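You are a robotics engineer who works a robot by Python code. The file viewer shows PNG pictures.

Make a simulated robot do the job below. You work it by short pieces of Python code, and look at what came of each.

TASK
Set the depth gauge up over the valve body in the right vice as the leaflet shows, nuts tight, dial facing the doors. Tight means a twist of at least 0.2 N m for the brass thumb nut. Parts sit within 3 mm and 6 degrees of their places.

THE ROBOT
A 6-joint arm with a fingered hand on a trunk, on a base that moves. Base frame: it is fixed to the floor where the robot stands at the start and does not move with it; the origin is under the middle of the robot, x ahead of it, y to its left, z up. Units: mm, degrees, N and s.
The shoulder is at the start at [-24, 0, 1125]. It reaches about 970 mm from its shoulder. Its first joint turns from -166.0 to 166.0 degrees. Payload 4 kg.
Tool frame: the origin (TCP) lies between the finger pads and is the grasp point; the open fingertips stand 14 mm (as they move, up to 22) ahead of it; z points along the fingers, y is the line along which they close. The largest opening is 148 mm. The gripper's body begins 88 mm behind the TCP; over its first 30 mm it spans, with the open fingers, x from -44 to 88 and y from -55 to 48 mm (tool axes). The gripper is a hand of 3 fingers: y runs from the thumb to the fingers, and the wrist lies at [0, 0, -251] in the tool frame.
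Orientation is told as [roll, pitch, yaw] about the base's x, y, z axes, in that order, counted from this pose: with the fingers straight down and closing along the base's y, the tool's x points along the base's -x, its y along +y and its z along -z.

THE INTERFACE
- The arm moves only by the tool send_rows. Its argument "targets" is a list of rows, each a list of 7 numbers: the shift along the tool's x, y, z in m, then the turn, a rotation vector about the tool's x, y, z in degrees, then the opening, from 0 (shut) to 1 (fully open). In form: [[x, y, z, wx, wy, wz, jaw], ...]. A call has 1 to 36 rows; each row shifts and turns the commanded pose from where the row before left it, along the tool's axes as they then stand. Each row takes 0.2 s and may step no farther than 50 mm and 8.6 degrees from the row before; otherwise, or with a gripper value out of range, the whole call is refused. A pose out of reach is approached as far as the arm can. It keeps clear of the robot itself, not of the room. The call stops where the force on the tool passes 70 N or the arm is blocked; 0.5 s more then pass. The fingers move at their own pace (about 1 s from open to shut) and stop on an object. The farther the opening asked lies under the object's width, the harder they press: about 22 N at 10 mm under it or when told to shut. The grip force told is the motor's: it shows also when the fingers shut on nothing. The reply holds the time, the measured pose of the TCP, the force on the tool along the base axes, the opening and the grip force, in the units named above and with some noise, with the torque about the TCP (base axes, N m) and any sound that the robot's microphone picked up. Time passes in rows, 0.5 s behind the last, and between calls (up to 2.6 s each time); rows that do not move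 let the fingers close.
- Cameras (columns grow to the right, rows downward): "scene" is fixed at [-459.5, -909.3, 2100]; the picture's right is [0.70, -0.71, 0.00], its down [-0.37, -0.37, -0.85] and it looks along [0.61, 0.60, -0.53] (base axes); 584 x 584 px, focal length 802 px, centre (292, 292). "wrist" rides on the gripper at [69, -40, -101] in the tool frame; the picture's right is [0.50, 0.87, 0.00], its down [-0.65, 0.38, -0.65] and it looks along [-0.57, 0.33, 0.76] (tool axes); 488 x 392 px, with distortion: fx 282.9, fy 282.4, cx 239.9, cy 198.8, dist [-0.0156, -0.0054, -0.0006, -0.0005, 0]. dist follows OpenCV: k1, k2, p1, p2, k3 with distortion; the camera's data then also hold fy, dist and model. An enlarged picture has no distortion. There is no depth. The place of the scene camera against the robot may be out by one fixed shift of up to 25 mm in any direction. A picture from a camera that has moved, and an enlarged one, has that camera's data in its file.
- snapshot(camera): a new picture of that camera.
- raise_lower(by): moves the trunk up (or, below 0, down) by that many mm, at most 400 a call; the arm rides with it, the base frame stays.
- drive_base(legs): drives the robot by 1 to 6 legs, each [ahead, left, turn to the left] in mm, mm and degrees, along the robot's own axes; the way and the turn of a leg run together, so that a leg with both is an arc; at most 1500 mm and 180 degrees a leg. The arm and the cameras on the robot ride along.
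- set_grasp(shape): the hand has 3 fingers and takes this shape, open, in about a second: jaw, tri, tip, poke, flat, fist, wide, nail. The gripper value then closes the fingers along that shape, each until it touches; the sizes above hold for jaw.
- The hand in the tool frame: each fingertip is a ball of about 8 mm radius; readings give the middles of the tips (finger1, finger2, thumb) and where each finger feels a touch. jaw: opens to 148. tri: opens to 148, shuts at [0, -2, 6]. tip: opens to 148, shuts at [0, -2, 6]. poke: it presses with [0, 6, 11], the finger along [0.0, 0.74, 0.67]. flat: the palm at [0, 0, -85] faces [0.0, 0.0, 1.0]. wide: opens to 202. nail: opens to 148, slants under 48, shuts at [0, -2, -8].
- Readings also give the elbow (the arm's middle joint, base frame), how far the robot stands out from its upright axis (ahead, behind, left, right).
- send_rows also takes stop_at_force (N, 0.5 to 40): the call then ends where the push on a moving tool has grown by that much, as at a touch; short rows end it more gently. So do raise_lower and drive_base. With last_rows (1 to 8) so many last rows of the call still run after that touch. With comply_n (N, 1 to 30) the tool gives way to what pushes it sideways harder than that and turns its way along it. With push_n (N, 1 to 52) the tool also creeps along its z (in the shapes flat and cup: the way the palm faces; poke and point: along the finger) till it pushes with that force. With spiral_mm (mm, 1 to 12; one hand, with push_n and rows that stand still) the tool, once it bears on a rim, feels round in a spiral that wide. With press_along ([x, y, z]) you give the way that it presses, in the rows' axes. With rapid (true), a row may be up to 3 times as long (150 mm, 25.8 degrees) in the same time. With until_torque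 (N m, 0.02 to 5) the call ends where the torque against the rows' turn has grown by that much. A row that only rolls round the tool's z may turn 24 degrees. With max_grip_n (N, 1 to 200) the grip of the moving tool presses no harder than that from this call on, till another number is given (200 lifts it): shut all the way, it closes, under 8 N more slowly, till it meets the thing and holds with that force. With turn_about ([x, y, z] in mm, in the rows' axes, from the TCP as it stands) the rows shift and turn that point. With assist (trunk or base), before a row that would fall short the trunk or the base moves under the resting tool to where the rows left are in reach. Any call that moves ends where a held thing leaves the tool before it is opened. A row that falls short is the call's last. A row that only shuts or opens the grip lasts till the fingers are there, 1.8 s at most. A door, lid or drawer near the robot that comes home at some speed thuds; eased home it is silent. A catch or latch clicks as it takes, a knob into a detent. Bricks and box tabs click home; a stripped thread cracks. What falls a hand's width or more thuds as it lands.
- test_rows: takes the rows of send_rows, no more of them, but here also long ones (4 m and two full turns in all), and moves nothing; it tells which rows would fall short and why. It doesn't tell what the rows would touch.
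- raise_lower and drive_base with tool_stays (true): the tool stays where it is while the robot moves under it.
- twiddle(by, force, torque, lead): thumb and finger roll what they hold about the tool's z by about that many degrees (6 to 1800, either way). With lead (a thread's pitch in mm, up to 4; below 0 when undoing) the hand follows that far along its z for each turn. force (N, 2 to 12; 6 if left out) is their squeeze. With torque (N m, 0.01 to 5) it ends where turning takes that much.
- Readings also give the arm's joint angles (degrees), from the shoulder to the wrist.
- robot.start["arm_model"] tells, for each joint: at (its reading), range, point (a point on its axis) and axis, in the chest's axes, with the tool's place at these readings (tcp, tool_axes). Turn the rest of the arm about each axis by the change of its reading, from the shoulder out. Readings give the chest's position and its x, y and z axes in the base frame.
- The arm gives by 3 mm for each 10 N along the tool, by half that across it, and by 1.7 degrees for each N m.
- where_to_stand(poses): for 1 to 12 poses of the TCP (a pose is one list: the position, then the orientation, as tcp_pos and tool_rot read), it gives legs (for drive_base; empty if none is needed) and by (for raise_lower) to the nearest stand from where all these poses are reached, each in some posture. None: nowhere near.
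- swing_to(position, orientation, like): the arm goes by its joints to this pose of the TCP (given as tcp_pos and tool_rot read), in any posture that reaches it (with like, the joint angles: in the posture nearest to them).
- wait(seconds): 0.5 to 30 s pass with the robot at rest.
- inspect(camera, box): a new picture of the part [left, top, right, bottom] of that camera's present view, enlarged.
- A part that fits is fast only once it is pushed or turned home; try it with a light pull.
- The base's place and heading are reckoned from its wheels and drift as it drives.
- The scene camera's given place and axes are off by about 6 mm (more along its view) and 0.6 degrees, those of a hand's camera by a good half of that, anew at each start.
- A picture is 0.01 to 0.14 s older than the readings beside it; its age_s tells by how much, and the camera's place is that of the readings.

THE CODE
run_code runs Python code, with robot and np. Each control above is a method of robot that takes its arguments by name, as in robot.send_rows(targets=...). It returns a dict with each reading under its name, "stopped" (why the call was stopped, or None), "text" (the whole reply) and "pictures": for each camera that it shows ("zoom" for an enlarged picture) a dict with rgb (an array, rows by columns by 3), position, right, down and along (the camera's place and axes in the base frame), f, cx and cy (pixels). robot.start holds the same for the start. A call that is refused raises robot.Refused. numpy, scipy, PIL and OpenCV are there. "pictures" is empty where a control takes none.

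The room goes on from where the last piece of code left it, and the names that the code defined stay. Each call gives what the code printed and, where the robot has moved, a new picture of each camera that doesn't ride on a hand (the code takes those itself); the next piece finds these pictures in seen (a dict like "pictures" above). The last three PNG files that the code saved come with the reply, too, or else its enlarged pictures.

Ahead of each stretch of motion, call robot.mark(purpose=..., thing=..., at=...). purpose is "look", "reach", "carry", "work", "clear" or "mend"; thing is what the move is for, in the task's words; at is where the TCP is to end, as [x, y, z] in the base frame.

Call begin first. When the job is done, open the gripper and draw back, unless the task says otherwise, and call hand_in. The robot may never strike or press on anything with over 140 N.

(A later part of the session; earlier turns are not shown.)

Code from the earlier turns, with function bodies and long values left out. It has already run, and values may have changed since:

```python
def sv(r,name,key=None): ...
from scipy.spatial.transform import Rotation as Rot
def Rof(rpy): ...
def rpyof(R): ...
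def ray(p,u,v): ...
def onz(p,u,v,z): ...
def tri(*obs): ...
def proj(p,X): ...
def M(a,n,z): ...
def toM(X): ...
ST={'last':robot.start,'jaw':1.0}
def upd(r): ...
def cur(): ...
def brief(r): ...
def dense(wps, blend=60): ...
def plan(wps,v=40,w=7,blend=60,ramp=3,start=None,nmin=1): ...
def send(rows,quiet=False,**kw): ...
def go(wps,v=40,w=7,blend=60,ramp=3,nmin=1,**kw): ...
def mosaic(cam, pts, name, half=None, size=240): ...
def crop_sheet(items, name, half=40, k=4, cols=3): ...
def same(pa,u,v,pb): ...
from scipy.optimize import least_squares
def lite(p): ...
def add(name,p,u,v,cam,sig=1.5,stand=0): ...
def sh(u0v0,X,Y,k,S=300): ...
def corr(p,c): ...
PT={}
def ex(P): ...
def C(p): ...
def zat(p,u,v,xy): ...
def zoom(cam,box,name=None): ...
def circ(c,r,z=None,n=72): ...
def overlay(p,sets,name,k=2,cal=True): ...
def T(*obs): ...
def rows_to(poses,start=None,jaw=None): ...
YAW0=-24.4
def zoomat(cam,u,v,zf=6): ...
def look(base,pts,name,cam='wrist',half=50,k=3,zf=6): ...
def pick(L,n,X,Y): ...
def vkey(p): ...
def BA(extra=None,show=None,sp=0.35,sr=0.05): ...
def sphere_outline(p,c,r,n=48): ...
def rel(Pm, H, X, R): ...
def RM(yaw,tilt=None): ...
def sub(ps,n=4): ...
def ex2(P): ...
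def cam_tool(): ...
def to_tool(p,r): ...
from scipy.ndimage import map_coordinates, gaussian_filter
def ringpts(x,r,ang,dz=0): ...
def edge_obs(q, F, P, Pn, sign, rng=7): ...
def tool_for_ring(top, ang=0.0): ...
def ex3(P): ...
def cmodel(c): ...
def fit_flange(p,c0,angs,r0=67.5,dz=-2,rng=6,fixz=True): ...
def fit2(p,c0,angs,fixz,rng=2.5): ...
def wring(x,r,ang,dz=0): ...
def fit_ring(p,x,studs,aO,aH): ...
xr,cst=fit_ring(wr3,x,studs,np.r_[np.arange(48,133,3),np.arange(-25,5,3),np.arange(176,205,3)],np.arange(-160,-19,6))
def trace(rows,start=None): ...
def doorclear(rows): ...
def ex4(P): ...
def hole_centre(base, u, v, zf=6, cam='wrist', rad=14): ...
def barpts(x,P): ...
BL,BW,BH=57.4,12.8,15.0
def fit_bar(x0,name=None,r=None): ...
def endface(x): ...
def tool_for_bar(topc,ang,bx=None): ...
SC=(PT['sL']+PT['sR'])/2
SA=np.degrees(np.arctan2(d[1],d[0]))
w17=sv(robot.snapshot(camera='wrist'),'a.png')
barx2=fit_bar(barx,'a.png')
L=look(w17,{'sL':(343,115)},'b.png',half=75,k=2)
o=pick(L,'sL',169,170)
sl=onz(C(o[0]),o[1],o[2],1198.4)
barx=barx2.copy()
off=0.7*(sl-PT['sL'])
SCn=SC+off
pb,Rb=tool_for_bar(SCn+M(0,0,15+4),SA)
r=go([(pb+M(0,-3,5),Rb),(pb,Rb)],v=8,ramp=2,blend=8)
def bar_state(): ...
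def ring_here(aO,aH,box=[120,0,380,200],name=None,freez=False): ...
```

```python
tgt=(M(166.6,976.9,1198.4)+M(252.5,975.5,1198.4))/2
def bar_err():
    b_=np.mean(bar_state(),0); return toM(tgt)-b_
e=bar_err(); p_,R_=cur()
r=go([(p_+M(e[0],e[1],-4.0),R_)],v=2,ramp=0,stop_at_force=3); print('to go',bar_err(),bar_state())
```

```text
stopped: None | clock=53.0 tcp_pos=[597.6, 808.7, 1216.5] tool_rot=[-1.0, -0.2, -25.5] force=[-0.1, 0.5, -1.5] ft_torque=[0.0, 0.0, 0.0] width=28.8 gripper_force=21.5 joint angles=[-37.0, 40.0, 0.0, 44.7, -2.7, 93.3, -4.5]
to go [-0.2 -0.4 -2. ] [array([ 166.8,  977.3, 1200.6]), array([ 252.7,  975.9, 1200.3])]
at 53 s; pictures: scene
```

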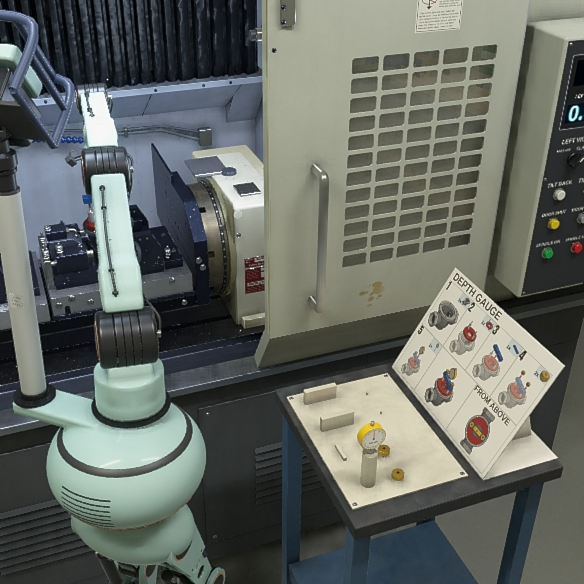

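```python
e=bar_err(); p_,R_=cur()
robot.mark(purpose='carry',thing='blue bar of the depth gauge',at=[float(v) for v in p_+[0,0,-30]])
rows=plan([(p_+M(e[0],e[1],-1.5),R_),(p_+M(e[0],e[1],-7),R_)],v=1.4,ramp=0,blend=.5)+plan([(p_+M(0,0,-25),R_)],v=3.2,ramp=0)
r=send(rows,stop_at_force=4); print('to go',bar_err(),bar_state(),r['fingertips'])
w19=sv(robot.snapshot(camera='wrist'),'a.png')
```

```text
stopped: stopped in row 14: the force on the tool changed by as much as was asked; the commanded pose now lies on the row's line, as far along as the tool got | clock=56.5 tcp_pos=[597.4, 808.0, 1188.8] tool_rot=[-1.0, -0.2, -25.5] force=[-0.5, 0.1, 0.2] ft_torque=[0.06, 0.01, -0.02] width=28.8 gripper_force=21.5 joint angles=[-36.9, 39.1, 0.0, 50.8, -2.7, 88.1, -4.4]
to go [-0.3  0.3 25.7] [array([ 166.9,  976.6, 1172.9]), array([ 252.8,  975.1, 1172.6])] [[6.7, 12.7, -0.1], [-5.7, 12.0, 0.0], [0.1, -23.3, 6.0]]
at 56 s; pictures: scene, a.png
```

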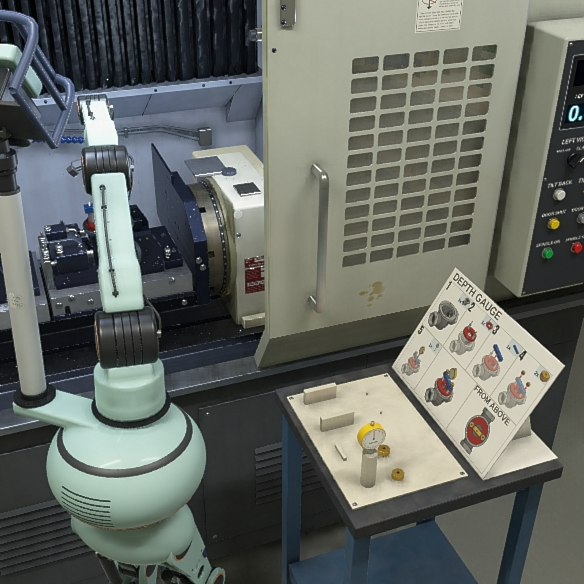

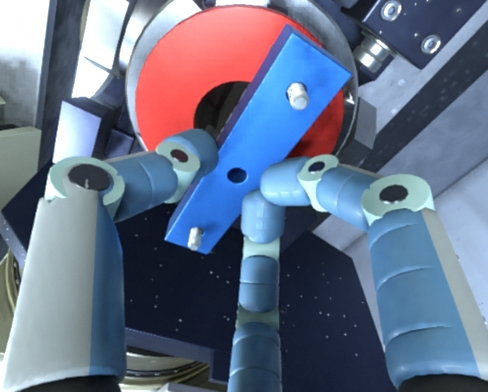

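```python
p_,R_=cur()
robot.mark(purpose='clear',thing='blue bar of the depth gauge',at=[float(v) for v in p_+M(0,-10,45)])
rows=[[0,0,0.0005,0,0,0,0.3],[0,0,0,0,0,0,0.46]]; ST['jaw']=0.46
rows+=plan([(p_+M(0,0,35),R_),(p_+M(0,-10,45),R_)],v=20,ramp=2,blend=10)
r=send(rows); print(toM(r['tcp_pos']))
w20=sv(robot.snapshot(camera='wrist'),'a.png')
```

```text
stopped: None | clock=59.4 tcp_pos=[593.0, 799.0, 1231.4] tool_rot=[-1.1, -0.2, -25.5] force=[-0.2, -0.7, 0.8] ft_torque=[0.01, 0.01, 0.01] width=67.9 gripper_force=0.0 joint angles=[-36.9, 37.6, 0.0, 46.4, -2.7, 94.0, -4.6]
[ 210.   972.6 1231.4]
at 59 s; pictures: scene, a.png
```

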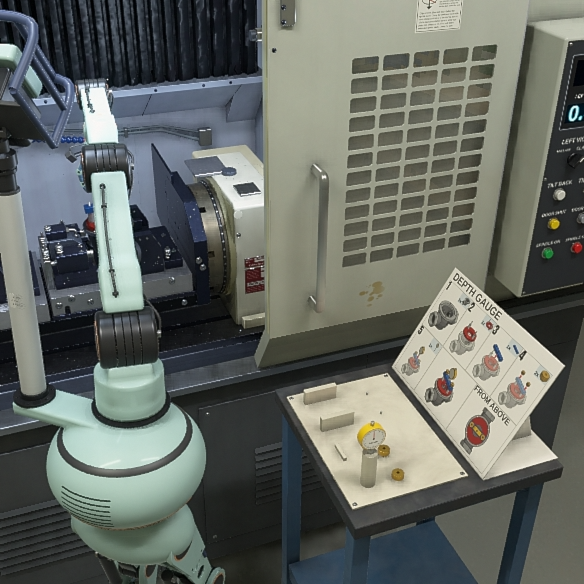

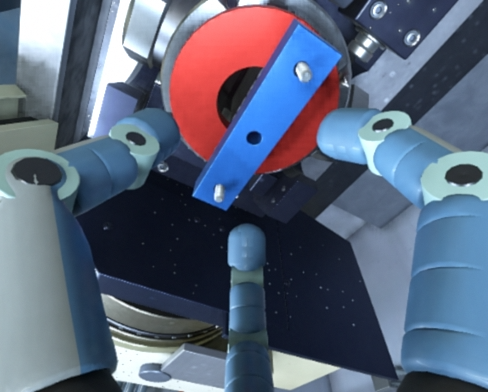

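```python
L=look(w20,{'sL':(306,76),'sR':(218,198),'ch':(254,138)},'a.png',half=75,k=2)
pz=zoom('wrist',[160,0,400,220])
def wbar(top):
    t=np.linspace(-1,1,30); S=[np.c_[t*BL,0*t+sy*BW,0*t-z] for sy,z in ((1,0),(-1,0),(-1,BH))]+[np.c_[0*t+sx*BL,t*BW,0*t][::4] for sx in (1,-1)]
    return np.vstack(S)@Rot.from_euler('z',YAW0+SA,degrees=True).as_matrix().T+top
overlay(pz,[wbar(M(209.5,976.0,1186.2)),wring(np.r_[M(209.6,976,1141.2),xr[3:]],57.9,np.arange(0,360,4))],'b.png',k=3)
```

```text
at 59 s; pictures: a.png, b.png
```

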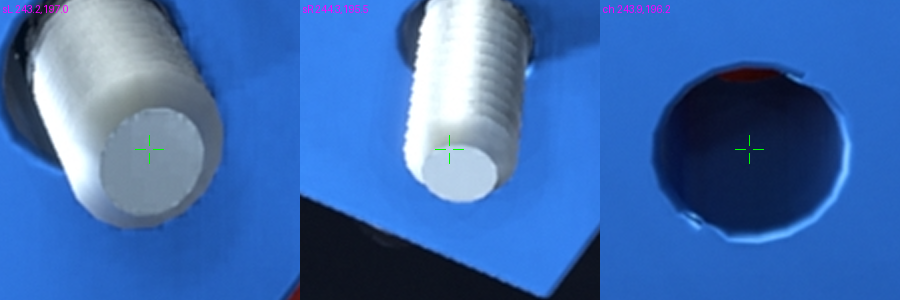

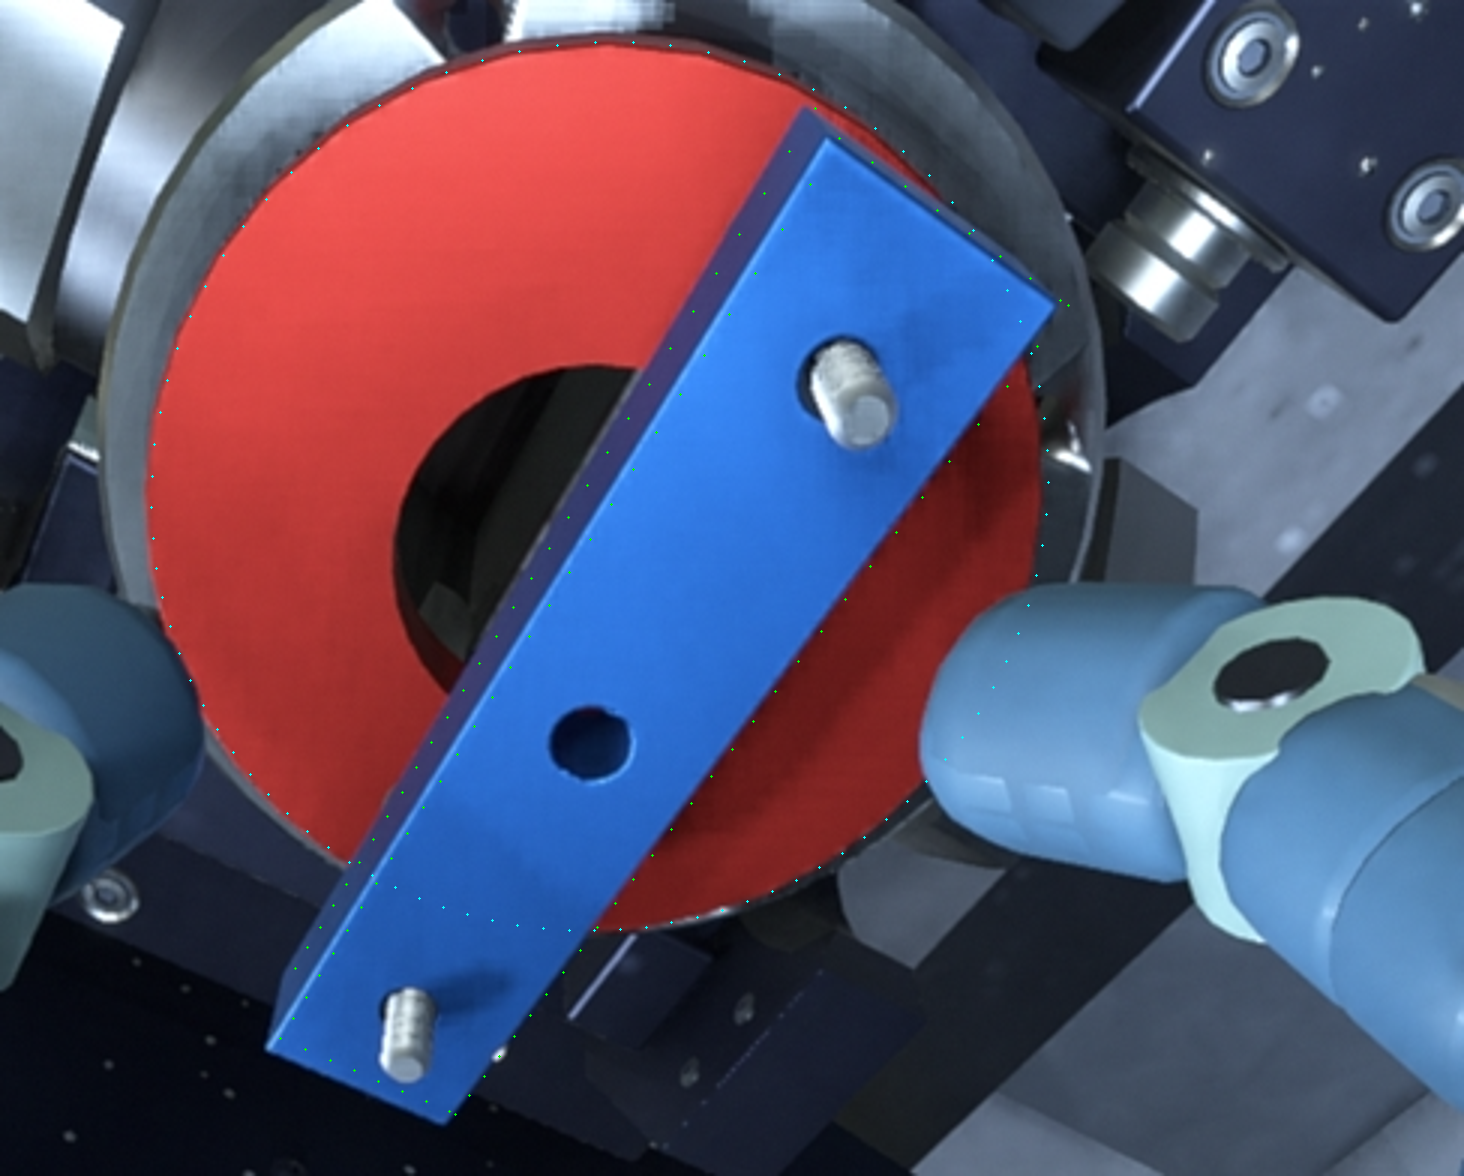

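```python
oL,oR,oC=pick(L,'sL',152,162),pick(L,'sR',459,174),pick(L,'ch',751,152)
sLn,sRn,chn=onz(C(oL[0]),*oL[1:],1198.4),onz(C(oR[0]),*oR[1:],1198.4),onz(C(oC[0]),*oC[1:],1186.2)
print(toM(sLn),toM(sRn),toM(chn),np.linalg.norm(sLn-sRn))
add('sL',*oL,'w',1.5); add('sR',*oR,'w',1.5); add('ch',*oC,'w',1.5)
robot.mark(purpose='reach',thing='first brass thumb nut',at=[float(v) for v in PT['nutA']+[0,0,45]])
r=upd(robot.set_grasp(shape='tip')); ST['jaw']=1.0; print(r['text'])
```

```text
[ 166.9  976.2 1198.4] [ 253.3  974.7 1198.4] [ 210.9  975.3 1186.2] 86.42325906877994
clock: 60.3
tcp_pos: [592.9, 798.6, 1231.7]
tool_rot: [-1.1, -0.2, -25.5]
force: [0.7, -0.2, 0.8]
ft_torque: [-0.01, 0.0, 0.0]
width: 142.4
gripper_force: 0.0
shape: tip
fingertips: [[69.7, 41.2, 5.3], [-69.9, 39.9, 5.9], [0.3, -81.0, 7.3]]
joint angles: [-37.0, 37.6, 0.0, 46.4, -2.7, 94.0, -4.6]
elbow: [422.7, 505.9, 1429.5]
trunk travel left (down, up): [-316.0, 1.0]
robot x, y, heading: [280.8, 277.5, 23.2]
stands out: [579.0, 260.0, 446.0, 260.0]
chest position: [248.3, 263.6, 1170.8]
chest axes: [[0.9166, 0.3938, -0.0686], [-0.3947, 0.9188, 0.0], [0.063, 0.0271, 0.9976]]
at 60 s; pictures: scene
```

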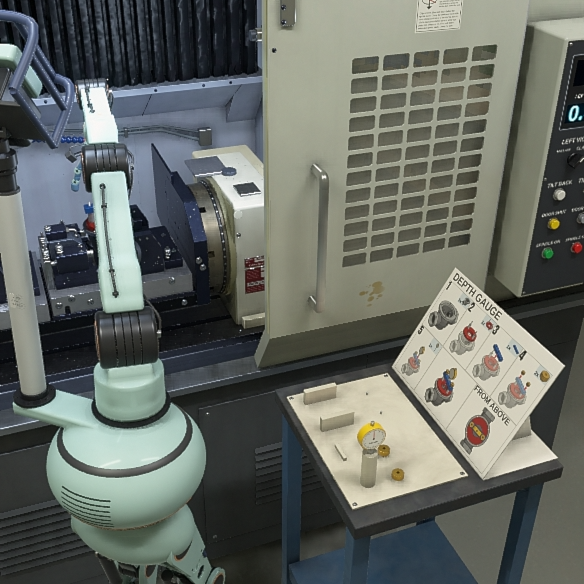

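```python
Rn=RM(-82); pre=PT['nutA']+[0,0,42]
wps=[(M(235,760,1232),RM(-10),0.6),(M(365,480,1195),RM(-40),0.34),(M(570,235,1095),RM(-75),0.34),(pre+M(0,6,50),Rn,0.34),(pre,Rn,0.34)]
rows=plan(wps,v=45,w=8,blend=[130,130,80,30])
print(len(rows),robot.test_rows(targets=rows)['text'].split('\n')[0],doorclear(rows))
r=send(rows); print(toM(r['tcp_pos'])-toM(pre),r['fingertips'])
w21=sv(robot.snapshot(camera='wrist'),'a.png')
print(proj(C(w21),[PT['nutA'],PT['nutB'],M(560,66,1054)]))
sd2=zoom('scene',[335,370,445,490],'b.png')
```

```text
27 every row is in reach 155
stopped: None | clock=66.1 tcp_pos=[629.4, -136.3, 950.3] tool_rot=[-0.2, 0.1, -106.1] force=[0.1, 0.7, -1.0] ft_torque=[-0.01, -0.03, 0.01] width=49.3 gripper_force=0.0 joint angles=[72.8, 40.2, 0.0, 94.8, 5.4, 44.0, -37.3]
[-0.   1.4  3.4] [[29.2, 16.6, 6.2], [-28.2, 16.3, 6.7], [0.7, -32.5, 6.1]]
[[ 245.5  136.1]
 [ 170.5  207.6]
 [-153.2  487.7]]
at 66 s; pictures: scene, a.png, b.png
```

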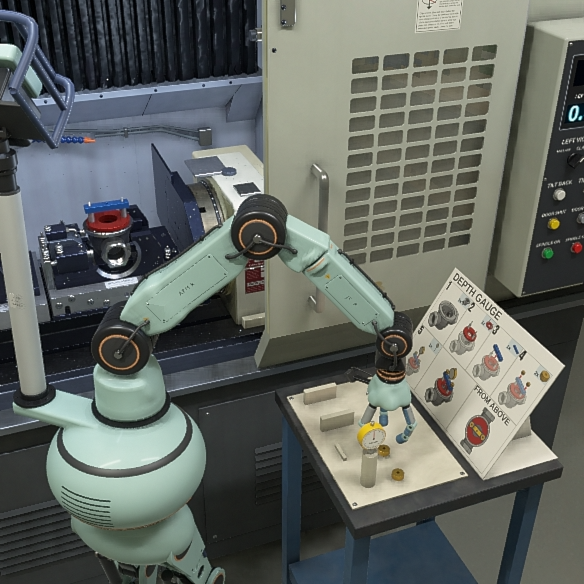

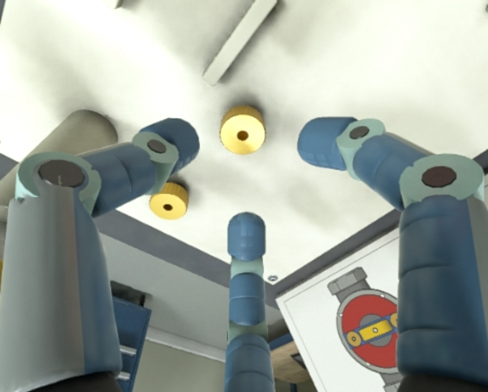

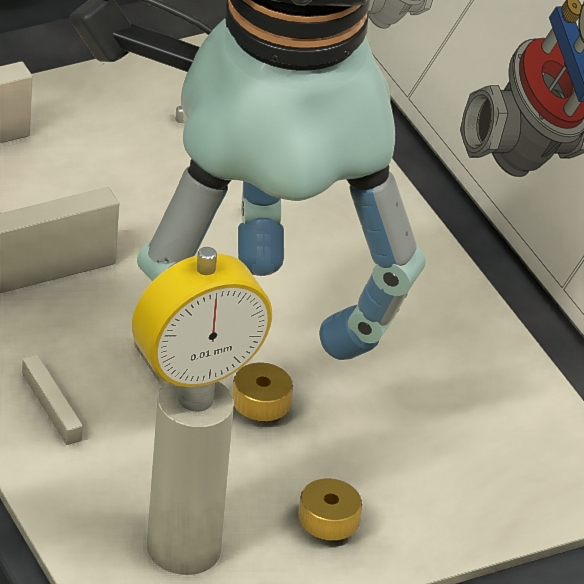

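```python
hA=hole_centre(w21,243,135,rad=8); hB=hole_centre(w21,168,207,rad=6)
crop_sheet([(h[0],h[1],h[2],'') for h in (hA,hB)],'a.png',half=150,k=1)
nA=onz(C(hA[0]),hA[1],hA[2],904.9); nB=onz(C(hB[0]),hB[1],hB[2],904.9); print(toM(nA),toM(nB))
print('rail end',[toM(onz(C(w21),u,v,897)) for u,v in [(204,77),(214,85)]])
```

```text
[628.  133.8 904.9] [621.8  57.3 904.9]
rail end [array([593.4, 144.6, 897. ]), array([599.9, 144.4, 897. ])]
at 66 s; pictures: a.png
```

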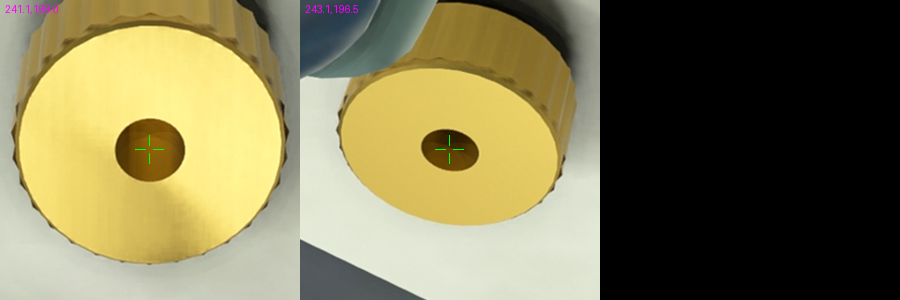

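```python
g=nA.copy(); g[2]=906.5
robot.mark(purpose='reach',thing='first brass thumb nut',at=[float(v) for v in g])
r=go([(g+[0,0,22],Rn,0.3),(g,Rn,0.29)],v=5,ramp=0,blend=10,stop_at_force=5); print(toM(r['tcp_pos'])-toM(g),r['fingertips'],r.get('touch'))
w22=sv(robot.snapshot(camera='wrist'),'a.png')
```

```text
stopped: None | clock=68.3 tcp_pos=[628.4, -138.9, 905.1] tool_rot=[-0.1, 0.0, -106.6] force=[0.5, 0.0, -0.2] ft_torque=[-0.02, 0.01, 0.0] width=44.3 gripper_force=0.0 joint angles=[72.8, 45.1, 0.0, 94.7, 5.9, 39.3, -37.6]
[ 1.7 -0.7 -1.4] [[26.1, 14.6, 5.8], [-26.0, 14.9, 6.5], [0.4, -29.3, 6.4]] None
at 68 s; pictures: scene, a.png
```

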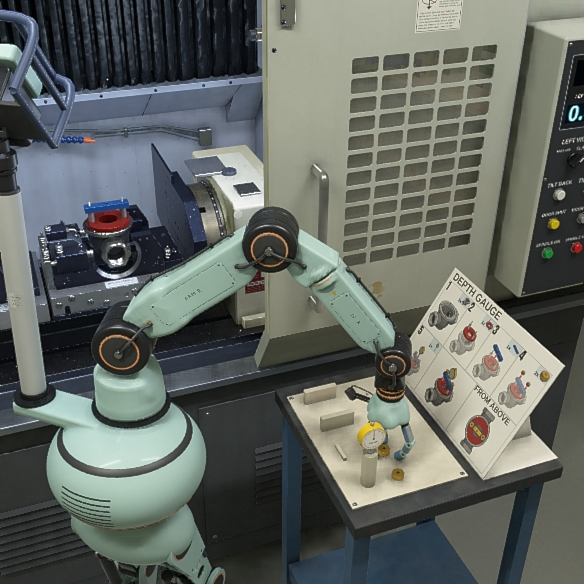

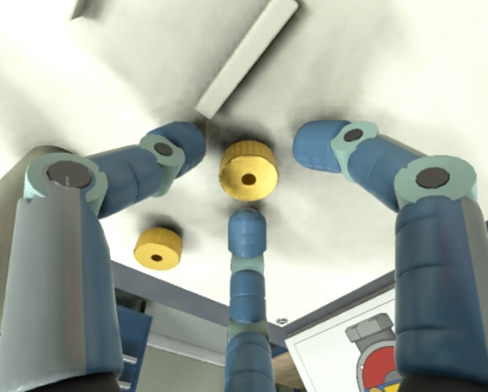

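```python
def nut_fit(r=None,guess=(248,179),name=None,x0=None):
    # nut pose in the tool frame from its hole and its top rim (top centre x,y,z and tilt)
    r=r or ST['last']; base=list(robot.snapshot(camera='wrist')['pictures'].values())[0]
    h=hole_centre(base,*guess,rad=11,zf=5); p=h[0]; q=to_tool(p,r)
    if name: crop_sheet([(p,h[1],h[2],'')],name,half=190,k=2,cols=1)
    return p,q,h
p,q,h=nut_fit(name='a.png')
p_,R_=cur(); zt_=p_[2]-904.9; c_=onz(q,h[1],h[2],zt_); print('nut top in tool',c_,h[3])
rows=[[float(c_[0])/1000,float(c_[1])/1000,-0.0004,0,0,0,0.25]]+[[0,0,0,0,0,0,0.05]]*3
r=send(rows,max_grip_n=12); print(r['fingertips'],r.get('touch'))
p,q,h=nut_fit(name='b.png'); print('nut top in tool',onz(q,h[1],h[2],r['tcp_pos'][2]-904.9))
```

```text
nut top in tool [ 2.6 -1.3  0.2] ((247.20639038085938, 198.0189971923828), (60.42770767211914, 76.42146301269531), 88.2522201538086)
stopped: None | clock=69.7 tcp_pos=[628.9, -136.6, 905.7] tool_rot=[0.0, 0.0, -106.6] force=[0.2, 0.3, 0.3] ft_torque=[-0.04, 0.01, 0.05] width=26.2 gripper_force=8.9 joint angles=[72.6, 44.9, 0.0, 95.2, 5.9, 38.9, -37.4]
[[15.4, 8.7, 5.2], [-16.2, 9.2, 4.6], [0.7, -18.6, 5.1]] [[10.8, 5.9, 5.0], [-10.2, 6.7, 5.3], [0.4, -13.1, 5.2]]
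nut top in tool [-1.7 -0.4  0.8]
at 70 s; pictures: scene, a.png, b.png
```

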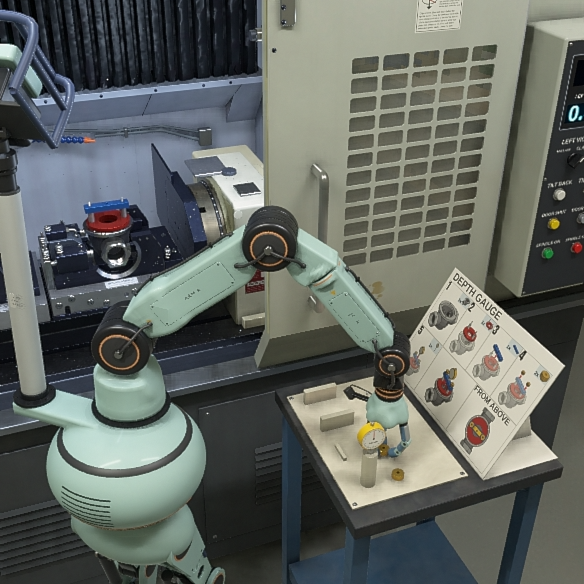

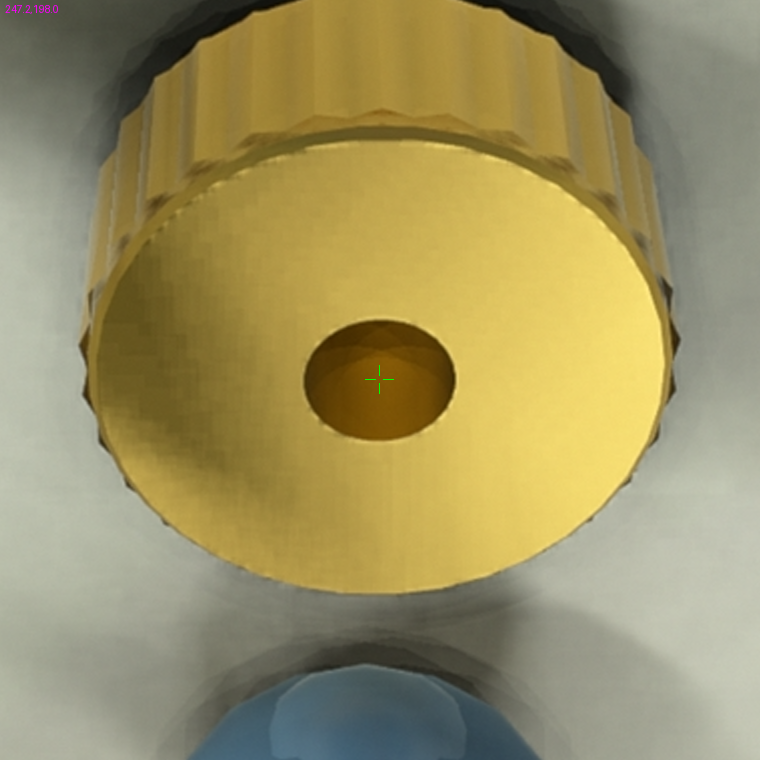

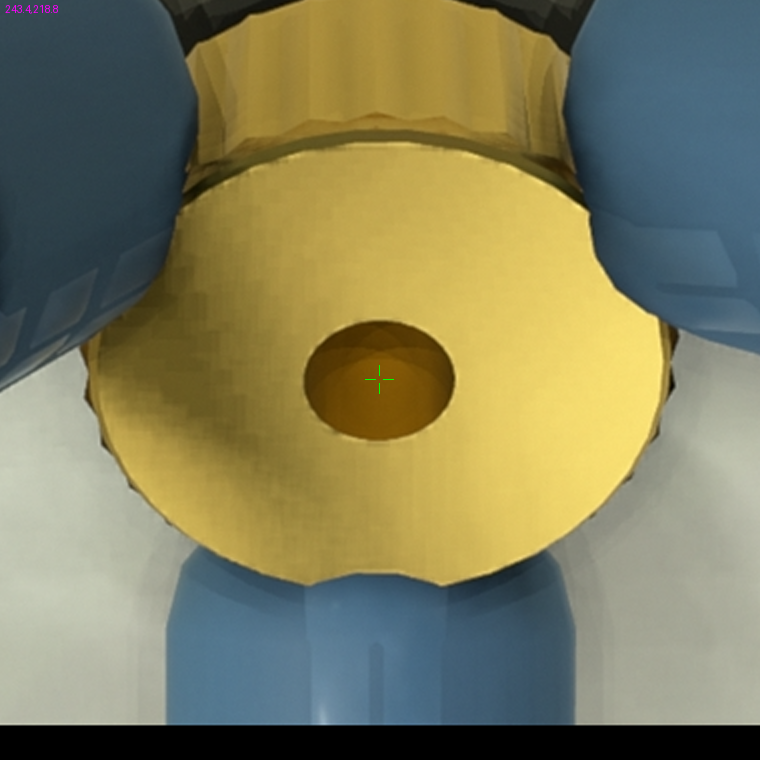

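```python
p_,R_=cur(); nutx=np.array([-1.4,-0.6,0.4]); R0m=RM(0)
SR=M(252.8,975.0,1198.4); SL=M(166.7,976.4,1198.4)
pa=SR+[0,0,22+16]-R0m@nutx
wps=[(p_+M(0,4,75),R_),(M(570,240,1100),RM(-72)),(M(365,480,1195),RM(-35)),(M(255,790,1243),R0m),(pa,R0m)]
rows=plan(wps,v=45,w=7,blend=[40,130,130,100])
print(len(rows),robot.test_rows(targets=rows)['text'].split('\n')[0],doorclear(rows))
robot.mark(purpose='carry',thing='first brass thumb nut',at=[float(v) for v in pa])
r=send(rows); print(toM(r['tcp_pos'])-toM(pa),r['fingertips'],r.get('touch'))
w23=sv(robot.snapshot(camera='wrist'),'a.png')
print(proj(C(w23),[SL,SR]))
zz=zoom('wrist',[190,100,300,210],'b.png')
```

```text
27 every row is in reach 153
stopped: None | clock=75.4 tcp_pos=[628.7, 786.1, 1233.5] tool_rot=[-0.3, -0.4, -24.7] force=[0.5, 0.3, -0.7] ft_torque=[0.03, 0.04, 0.03] width=26.7 gripper_force=12.1 joint angles=[-33.5, 38.9, 0.0, 43.4, -2.6, 94.6, -8.9]
[-3.6  0.  -3.3] [[15.4, 8.7, 5.2], [-15.5, 8.6, 4.5], [0.2, -18.4, 3.6]] [[10.7, 7.5, 4.3], [-10.3, 7.1, 4.0], [0.3, -12.0, 4.4]]
[[356.5 -14.9]
 [241.2 150.1]]
at 75 s; pictures: scene, a.png, b.png
```

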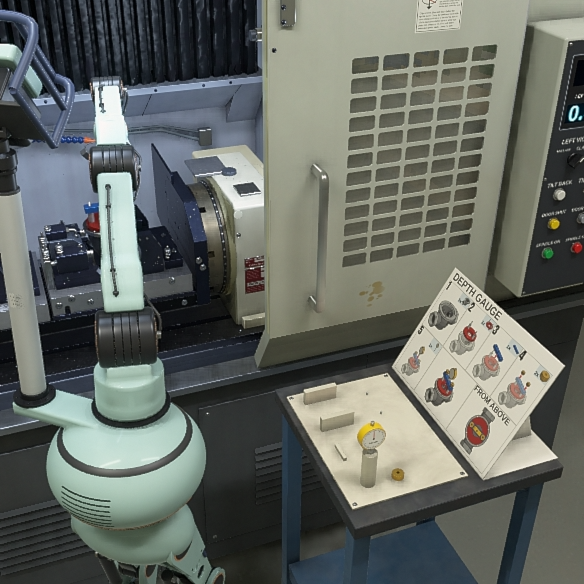

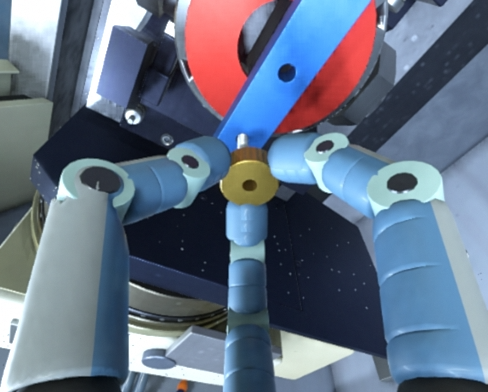

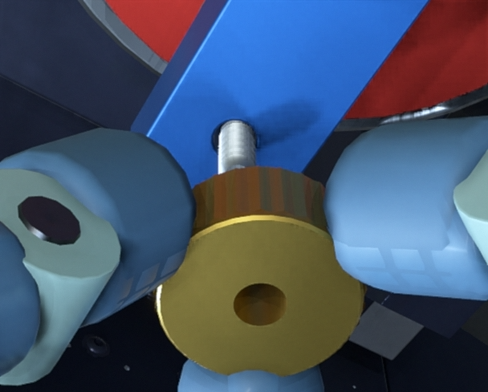

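```python
def nut_pose(x0,r=None,name=None,Rtop=None):
    r=r or ST['last']; base=list(robot.snapshot(camera='wrist')['pictures'].values())[0]
    u,v=proj(to_tool(base,r),x0[:3])[0]
    p=zoomat('wrist',u,v-6,4.5); q=to_tool(p,r); img=gaussian_filter(p['rgb'].astype(float),(0.8,0.8,0))
    yel=img[...,0]-img[...,2]; val=img[...,1]
    def P(x,rad,ang,dz=0):
        a_=np.radians(ang); return np.c_[rad*np.cos(a_),rad*np.sin(a_),np.full(len(a_),dz)]@Rot.from_rotvec(np.radians([x[3],x[4],0])).as_matrix().T+x[:3]
    aH=np.arange(0,360,12.); aF=np.r_[np.arange(95,125,4.),np.arange(176,206,4.)]; aN=np.arange(-58,-1,4.)
    x=np.array(x0,float)
    for it in range(4):
        rng=9 if it<2 else 4
        E1=edge_obs(q,val,P(x,3.4,aH),P(x,4.4,aH),1,rng); E2=edge_obs(q,yel,P(x,12.9,aF),P(x,13.9,aF),-1,rng); E3=edge_obs(q,yel,P(x,13.3,aN,12.0),P(x,14.3,aN,12.0),-1,rng+3)
        def res(x): return np.r_[((proj(q,P(x,3.4,aH))-E1[:,:2])*E1[:,2:4]).sum(1)/.5,((proj(q,P(x,12.9,aF))-E2[:,:2])*E2[:,2:4]).sum(1)/.7,((proj(q,P(x,13.3,aN,12.0))-E3[:,:2])*E3[:,2:4]).sum(1)/1.5,(x[2]-x0[2])/1.0,x[3:5]/4]
        s=least_squares(res,x,loss='soft_l1'); x=s.x
    print('nut in hand',np.round(x,2).tolist(),'cost',round(s.cost,1),np.round(np.sqrt(np.diag(np.linalg.inv(s.jac.T@s.jac))),2).tolist())
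    if name:
        o=dict(q);o['rgb']=p['rgb']; A=np.arange(0,360,6.)
        overlay(o,[P(x,3.4,aH),P(x,12.9,A),P(x,13.3,np.arange(-120,61,6.),12.0)],name,k=2,cal=False)
    return x
nx=nut_pose(np.r_[nutx,0,0],name='a.png')
hc=hole_centre(w23,287,72,rad=13); chh=onz(C(hc[0]),hc[1],hc[2],1186.2); print('centre hole',toM(chh),'was',toM(chn))
ps=zoomat('wrist',242,141,6); 
t=np.linspace(0,1,8)
overlay(ps,[circ(SR,3,1186.2,n=24),circ(SR,3,1197.4,n=24),circ(SR,3,1192,n=24)],'b.png',k=2)
```

```text
nut in hand [-0.85, 1.41, 0.53, 0.37, -1.13] cost 10.8 [0.12, 0.08, 0.19, 0.32, 0.3]
centre hole [ 209.2  975.9 1186.2] was [ 210.9  975.3 1186.2]
at 75 s; pictures: a.png, b.png
```

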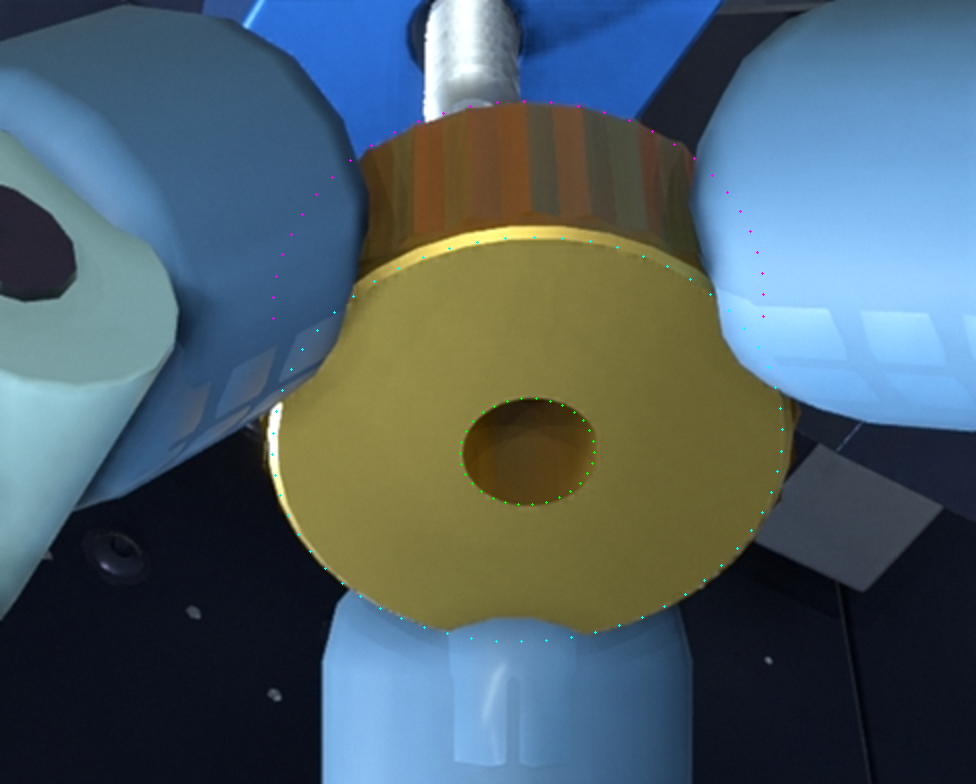

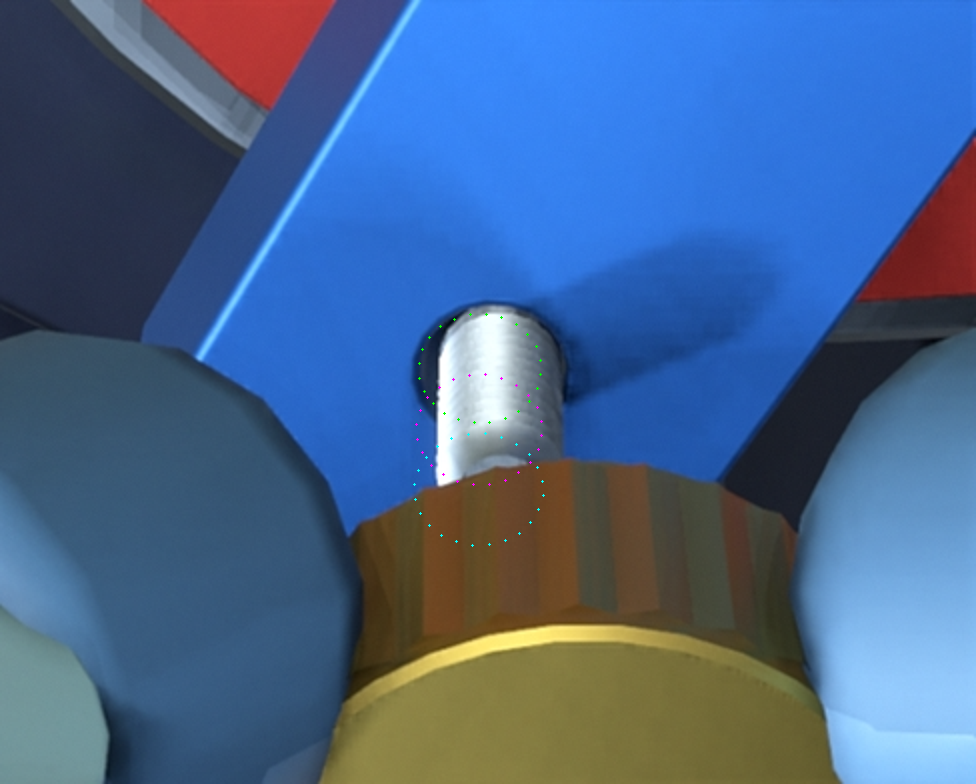

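```python
st=onz(C(ps),249.8,245.5,1198.4); print('stud',toM(st))
def nut_bottom():
    p,R=cur(); return p+R@(nx[:3]+Rot.from_rotvec(np.radians([nx[3],nx[4],0])).apply([0,0,16.0]))
print('nut bottom',toM(nut_bottom()))
def nut_target(P,R):
    return P-R@(nx[:3]+Rot.from_rotvec(np.radians([nx[3],nx[4],0])).apply([0,0,16.0]))
pb=nut_target(st+[0,0,3],R0m)
robot.mark(purpose='carry',thing='first brass thumb nut',at=[float(v) for v in pb])
r=go([(pb+[0,0,7],R0m),(pb,R0m)],v=4,ramp=0,blend=4,stop_at_force=4); print('to go',toM(st)-toM(nut_bottom()))
w24=sv(robot.snapshot(camera='wrist'),'a.png')
u,v=proj(C(w24),chn)[0]; hc=hole_centre(w24,u,v,rad=14); print('centre hole',toM(onz(C(hc[0]),hc[1],hc[2],1186.2)),'before',toM(chh))
```

```text
stud [ 251.8  975.6 1198.4]
nut bottom [ 249.1  976.8 1217. ]
stopped: None | clock=76.8 tcp_pos=[631.9, 784.0, 1217.7] tool_rot=[0.1, 0.1, -24.1] force=[0.1, -0.2, -0.3] ft_torque=[-0.05, -0.01, 0.0] width=26.4 gripper_force=8.1 joint angles=[-32.8, 38.1, 0.0, 47.6, -2.1, 91.1, -9.9]
to go [-0.9 -0.8 -2.8]
centre hole [ 209.2  976.2 1186.2] before [ 209.2  975.9 1186.2]
at 77 s; pictures: scene, a.png
```

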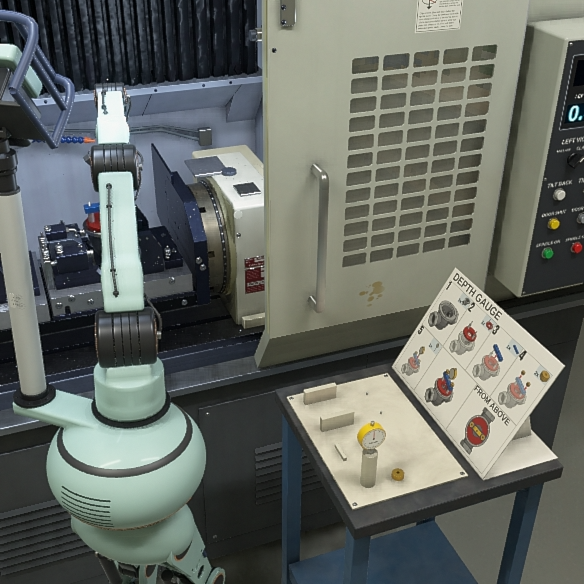

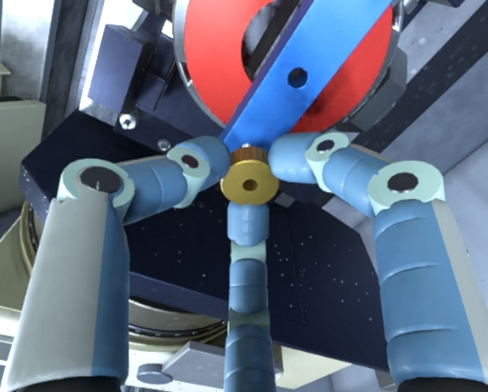

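```python
nx=nut_pose(nx,name='a.png')
st2=st+M(0,0.3,0); e=st2-nut_bottom(); print(toM(e)); p_,R_=cur()
rows=plan([(p_+[e[0],e[1],-1.0],R_),(p_+[e[0],e[1],-8],R_)],v=0.8,ramp=0,blend=0.3)
r=send(rows,stop_at_force=3); print('to go',toM(st2)-toM(nut_bottom()),r['fingertips'])
nx2=nut_pose(nx,name='b.png')
```

```text
nut in hand [-1.26, 2.07, 2.08, 0.29, -0.82] cost 16.6 [0.12, 0.08, 0.18, 0.34, 0.33]
[-1.2 -1.2 -1.2]
stopped: stopped in row 11: the force on the tool changed by as much as was asked; the commanded pose now lies on the row's line, as far along as the tool got | clock=79.5 tcp_pos=[630.2, 782.7, 1213.1] tool_rot=[0.1, 0.1, -24.1] force=[0.1, 0.4, 0.6] ft_torque=[0.01, 0.01, 0.02] width=26.9 gripper_force=11.9 joint angles=[-32.9, 37.5, 0.0, 49.4, -2.1, 89.8, -9.8]
to go [-0.2  0.7  3.4] [[15.6, 10.2, 5.2], [-16.0, 10.0, 3.6], [0.5, -16.9, 4.2]]
nut in hand [0.02, 1.24, 1.88, 0.33, -1.44] cost 13.4 [0.11, 0.07, 0.17, 0.33, 0.33]
at 80 s; pictures: scene, a.png, b.png
```

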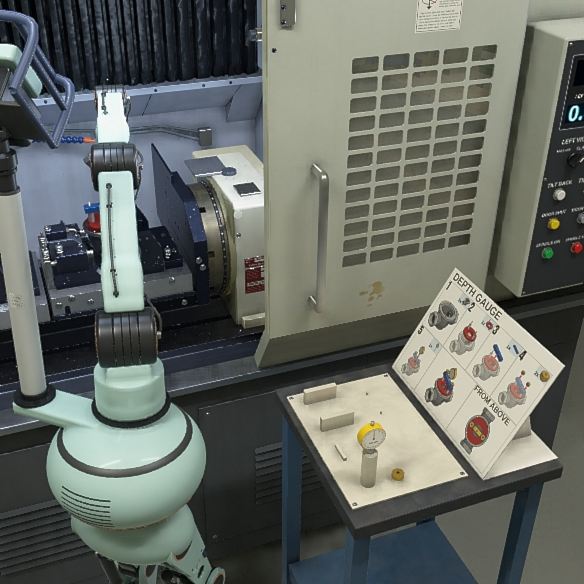

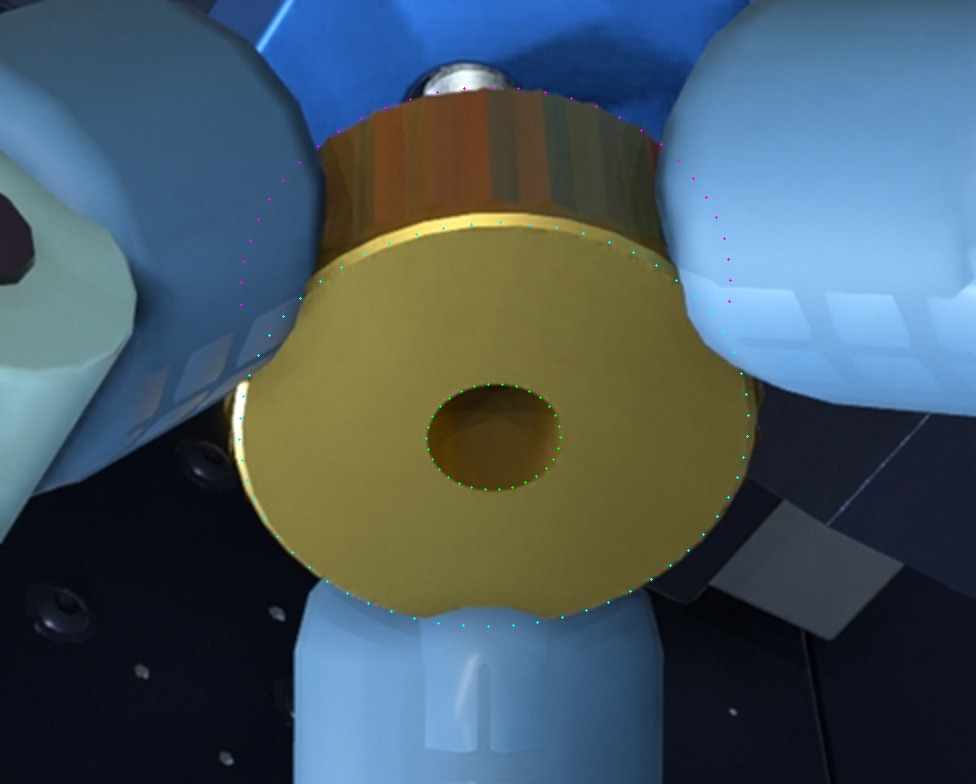

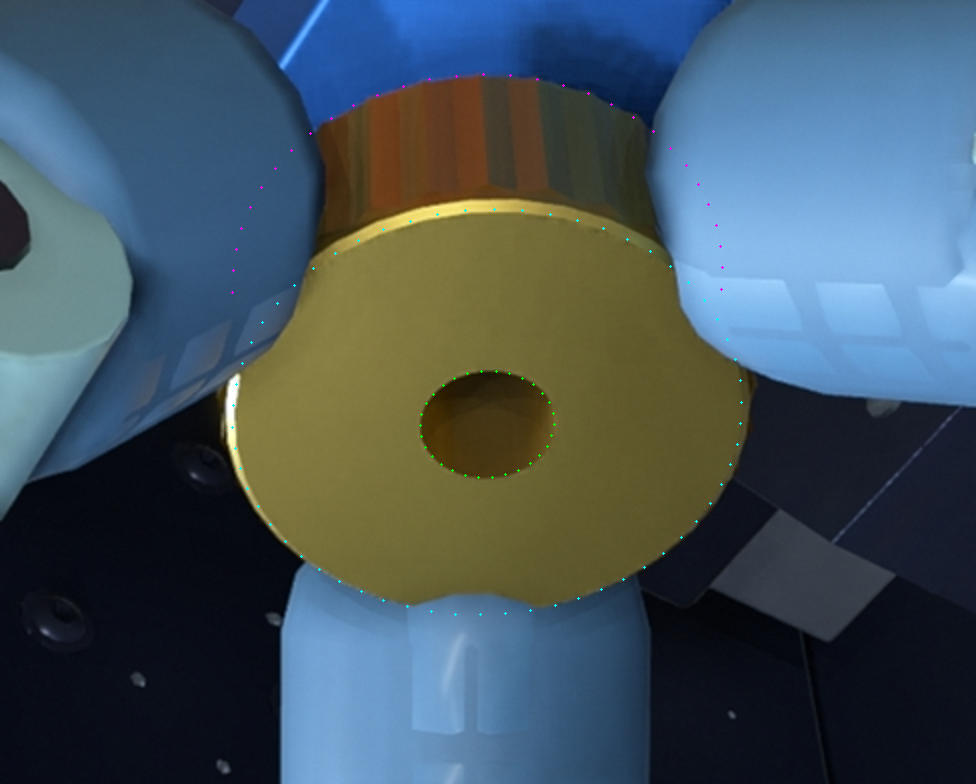

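```python
robot.mark(purpose='work',thing='first brass thumb nut',at=[float(v) for v in cur()[0]+[0,0,-9]])
def nut_world(x): p,R=cur(); return toM(p+R@x[:3])
print('nut top before',nut_world(nx2))
r=upd(robot.twiddle(by=360,force=6,torque=0.3,lead=1.0)); print(r['text'])
w25=sv(robot.snapshot(camera='wrist'),'a.png')
```

```text
nut top before [ 250.5  974.4 1211.2]
clock: 106.7
tcp_pos: [633.2, 784.0, 1212.4]
tool_rot: [-0.1, 0.4, -24.5]
force: [-0.8, 0.2, 0.6]
mean force: [0.11, 0.06, 0.14]
ft_torque: [-0.04, 0.02, 0.0]
width: 37.0
gripper_force: 0.0
shape: tip
fingertips: [[23.5, 13.2, 6.3], [-22.7, 14.0, 6.3], [0.1, -26.7, 6.0]]
joint angles: [-32.6, 38.4, 0.0, 48.0, -1.7, 90.7, -9.7]
elbow: [439.6, 498.2, 1424.5]
trunk travel left (down, up): [-316.0, 1.0]
robot x, y, heading: [280.8, 277.5, 23.2]
stands out: [589.0, 260.0, 393.0, 260.0]
chest position: [248.3, 263.6, 1170.8]
chest axes: [[0.9166, 0.3938, -0.0686], [-0.3947, 0.9188, 0.0], [0.063, 0.0271, 0.9976]]
fingers rolled: 360.0
strokes: 4
at 107 s; pictures: scene, a.png
```

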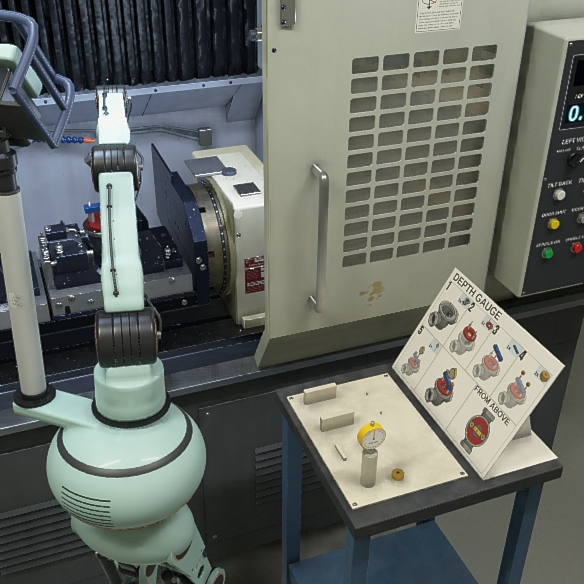

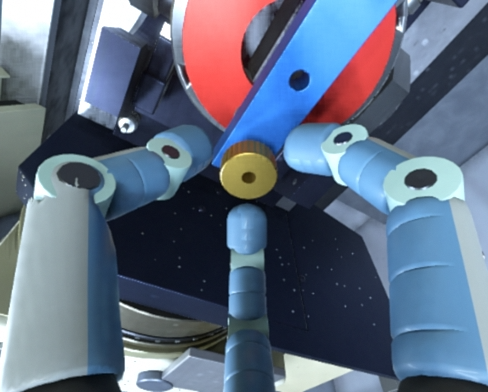

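```python
nx3=nut_pose(np.r_[1.5,-0.5,2.0,0,0],name='a.png'); print(nut_world(nx3))
def nut_height(axis_xy,guess,name=None):
    # height of the nut's top from its hole's centre, given that it is on the stud's axis
    base=list(robot.snapshot(camera='wrist')['pictures'].values())[0]
    h=hole_centre(base,*guess,rad=11,zf=5); return zat(C(h[0]),h[1],h[2],axis_xy)
u,v=proj(C(w25),chn)[0]; hc=hole_centre(w25,u,v,rad=14); cc=onz(C(hc[0]),hc[1],hc[2],1186.2); print('centre hole',toM(cc))
print(nut_height(st+cc-chh,(248,178)))
```

```text
nut in hand [-0.37, 0.91, 4.88, -0.17, -1.26] cost 8.6 [0.11, 0.07, 0.18, 0.33, 0.31]
[ 253.1  976.5 1207.5]
centre hole [ 209.5  976.6 1186.2]
(np.float64(1208.5004718572352), 0.5791477081896599)
at 107 s; pictures: a.png
```

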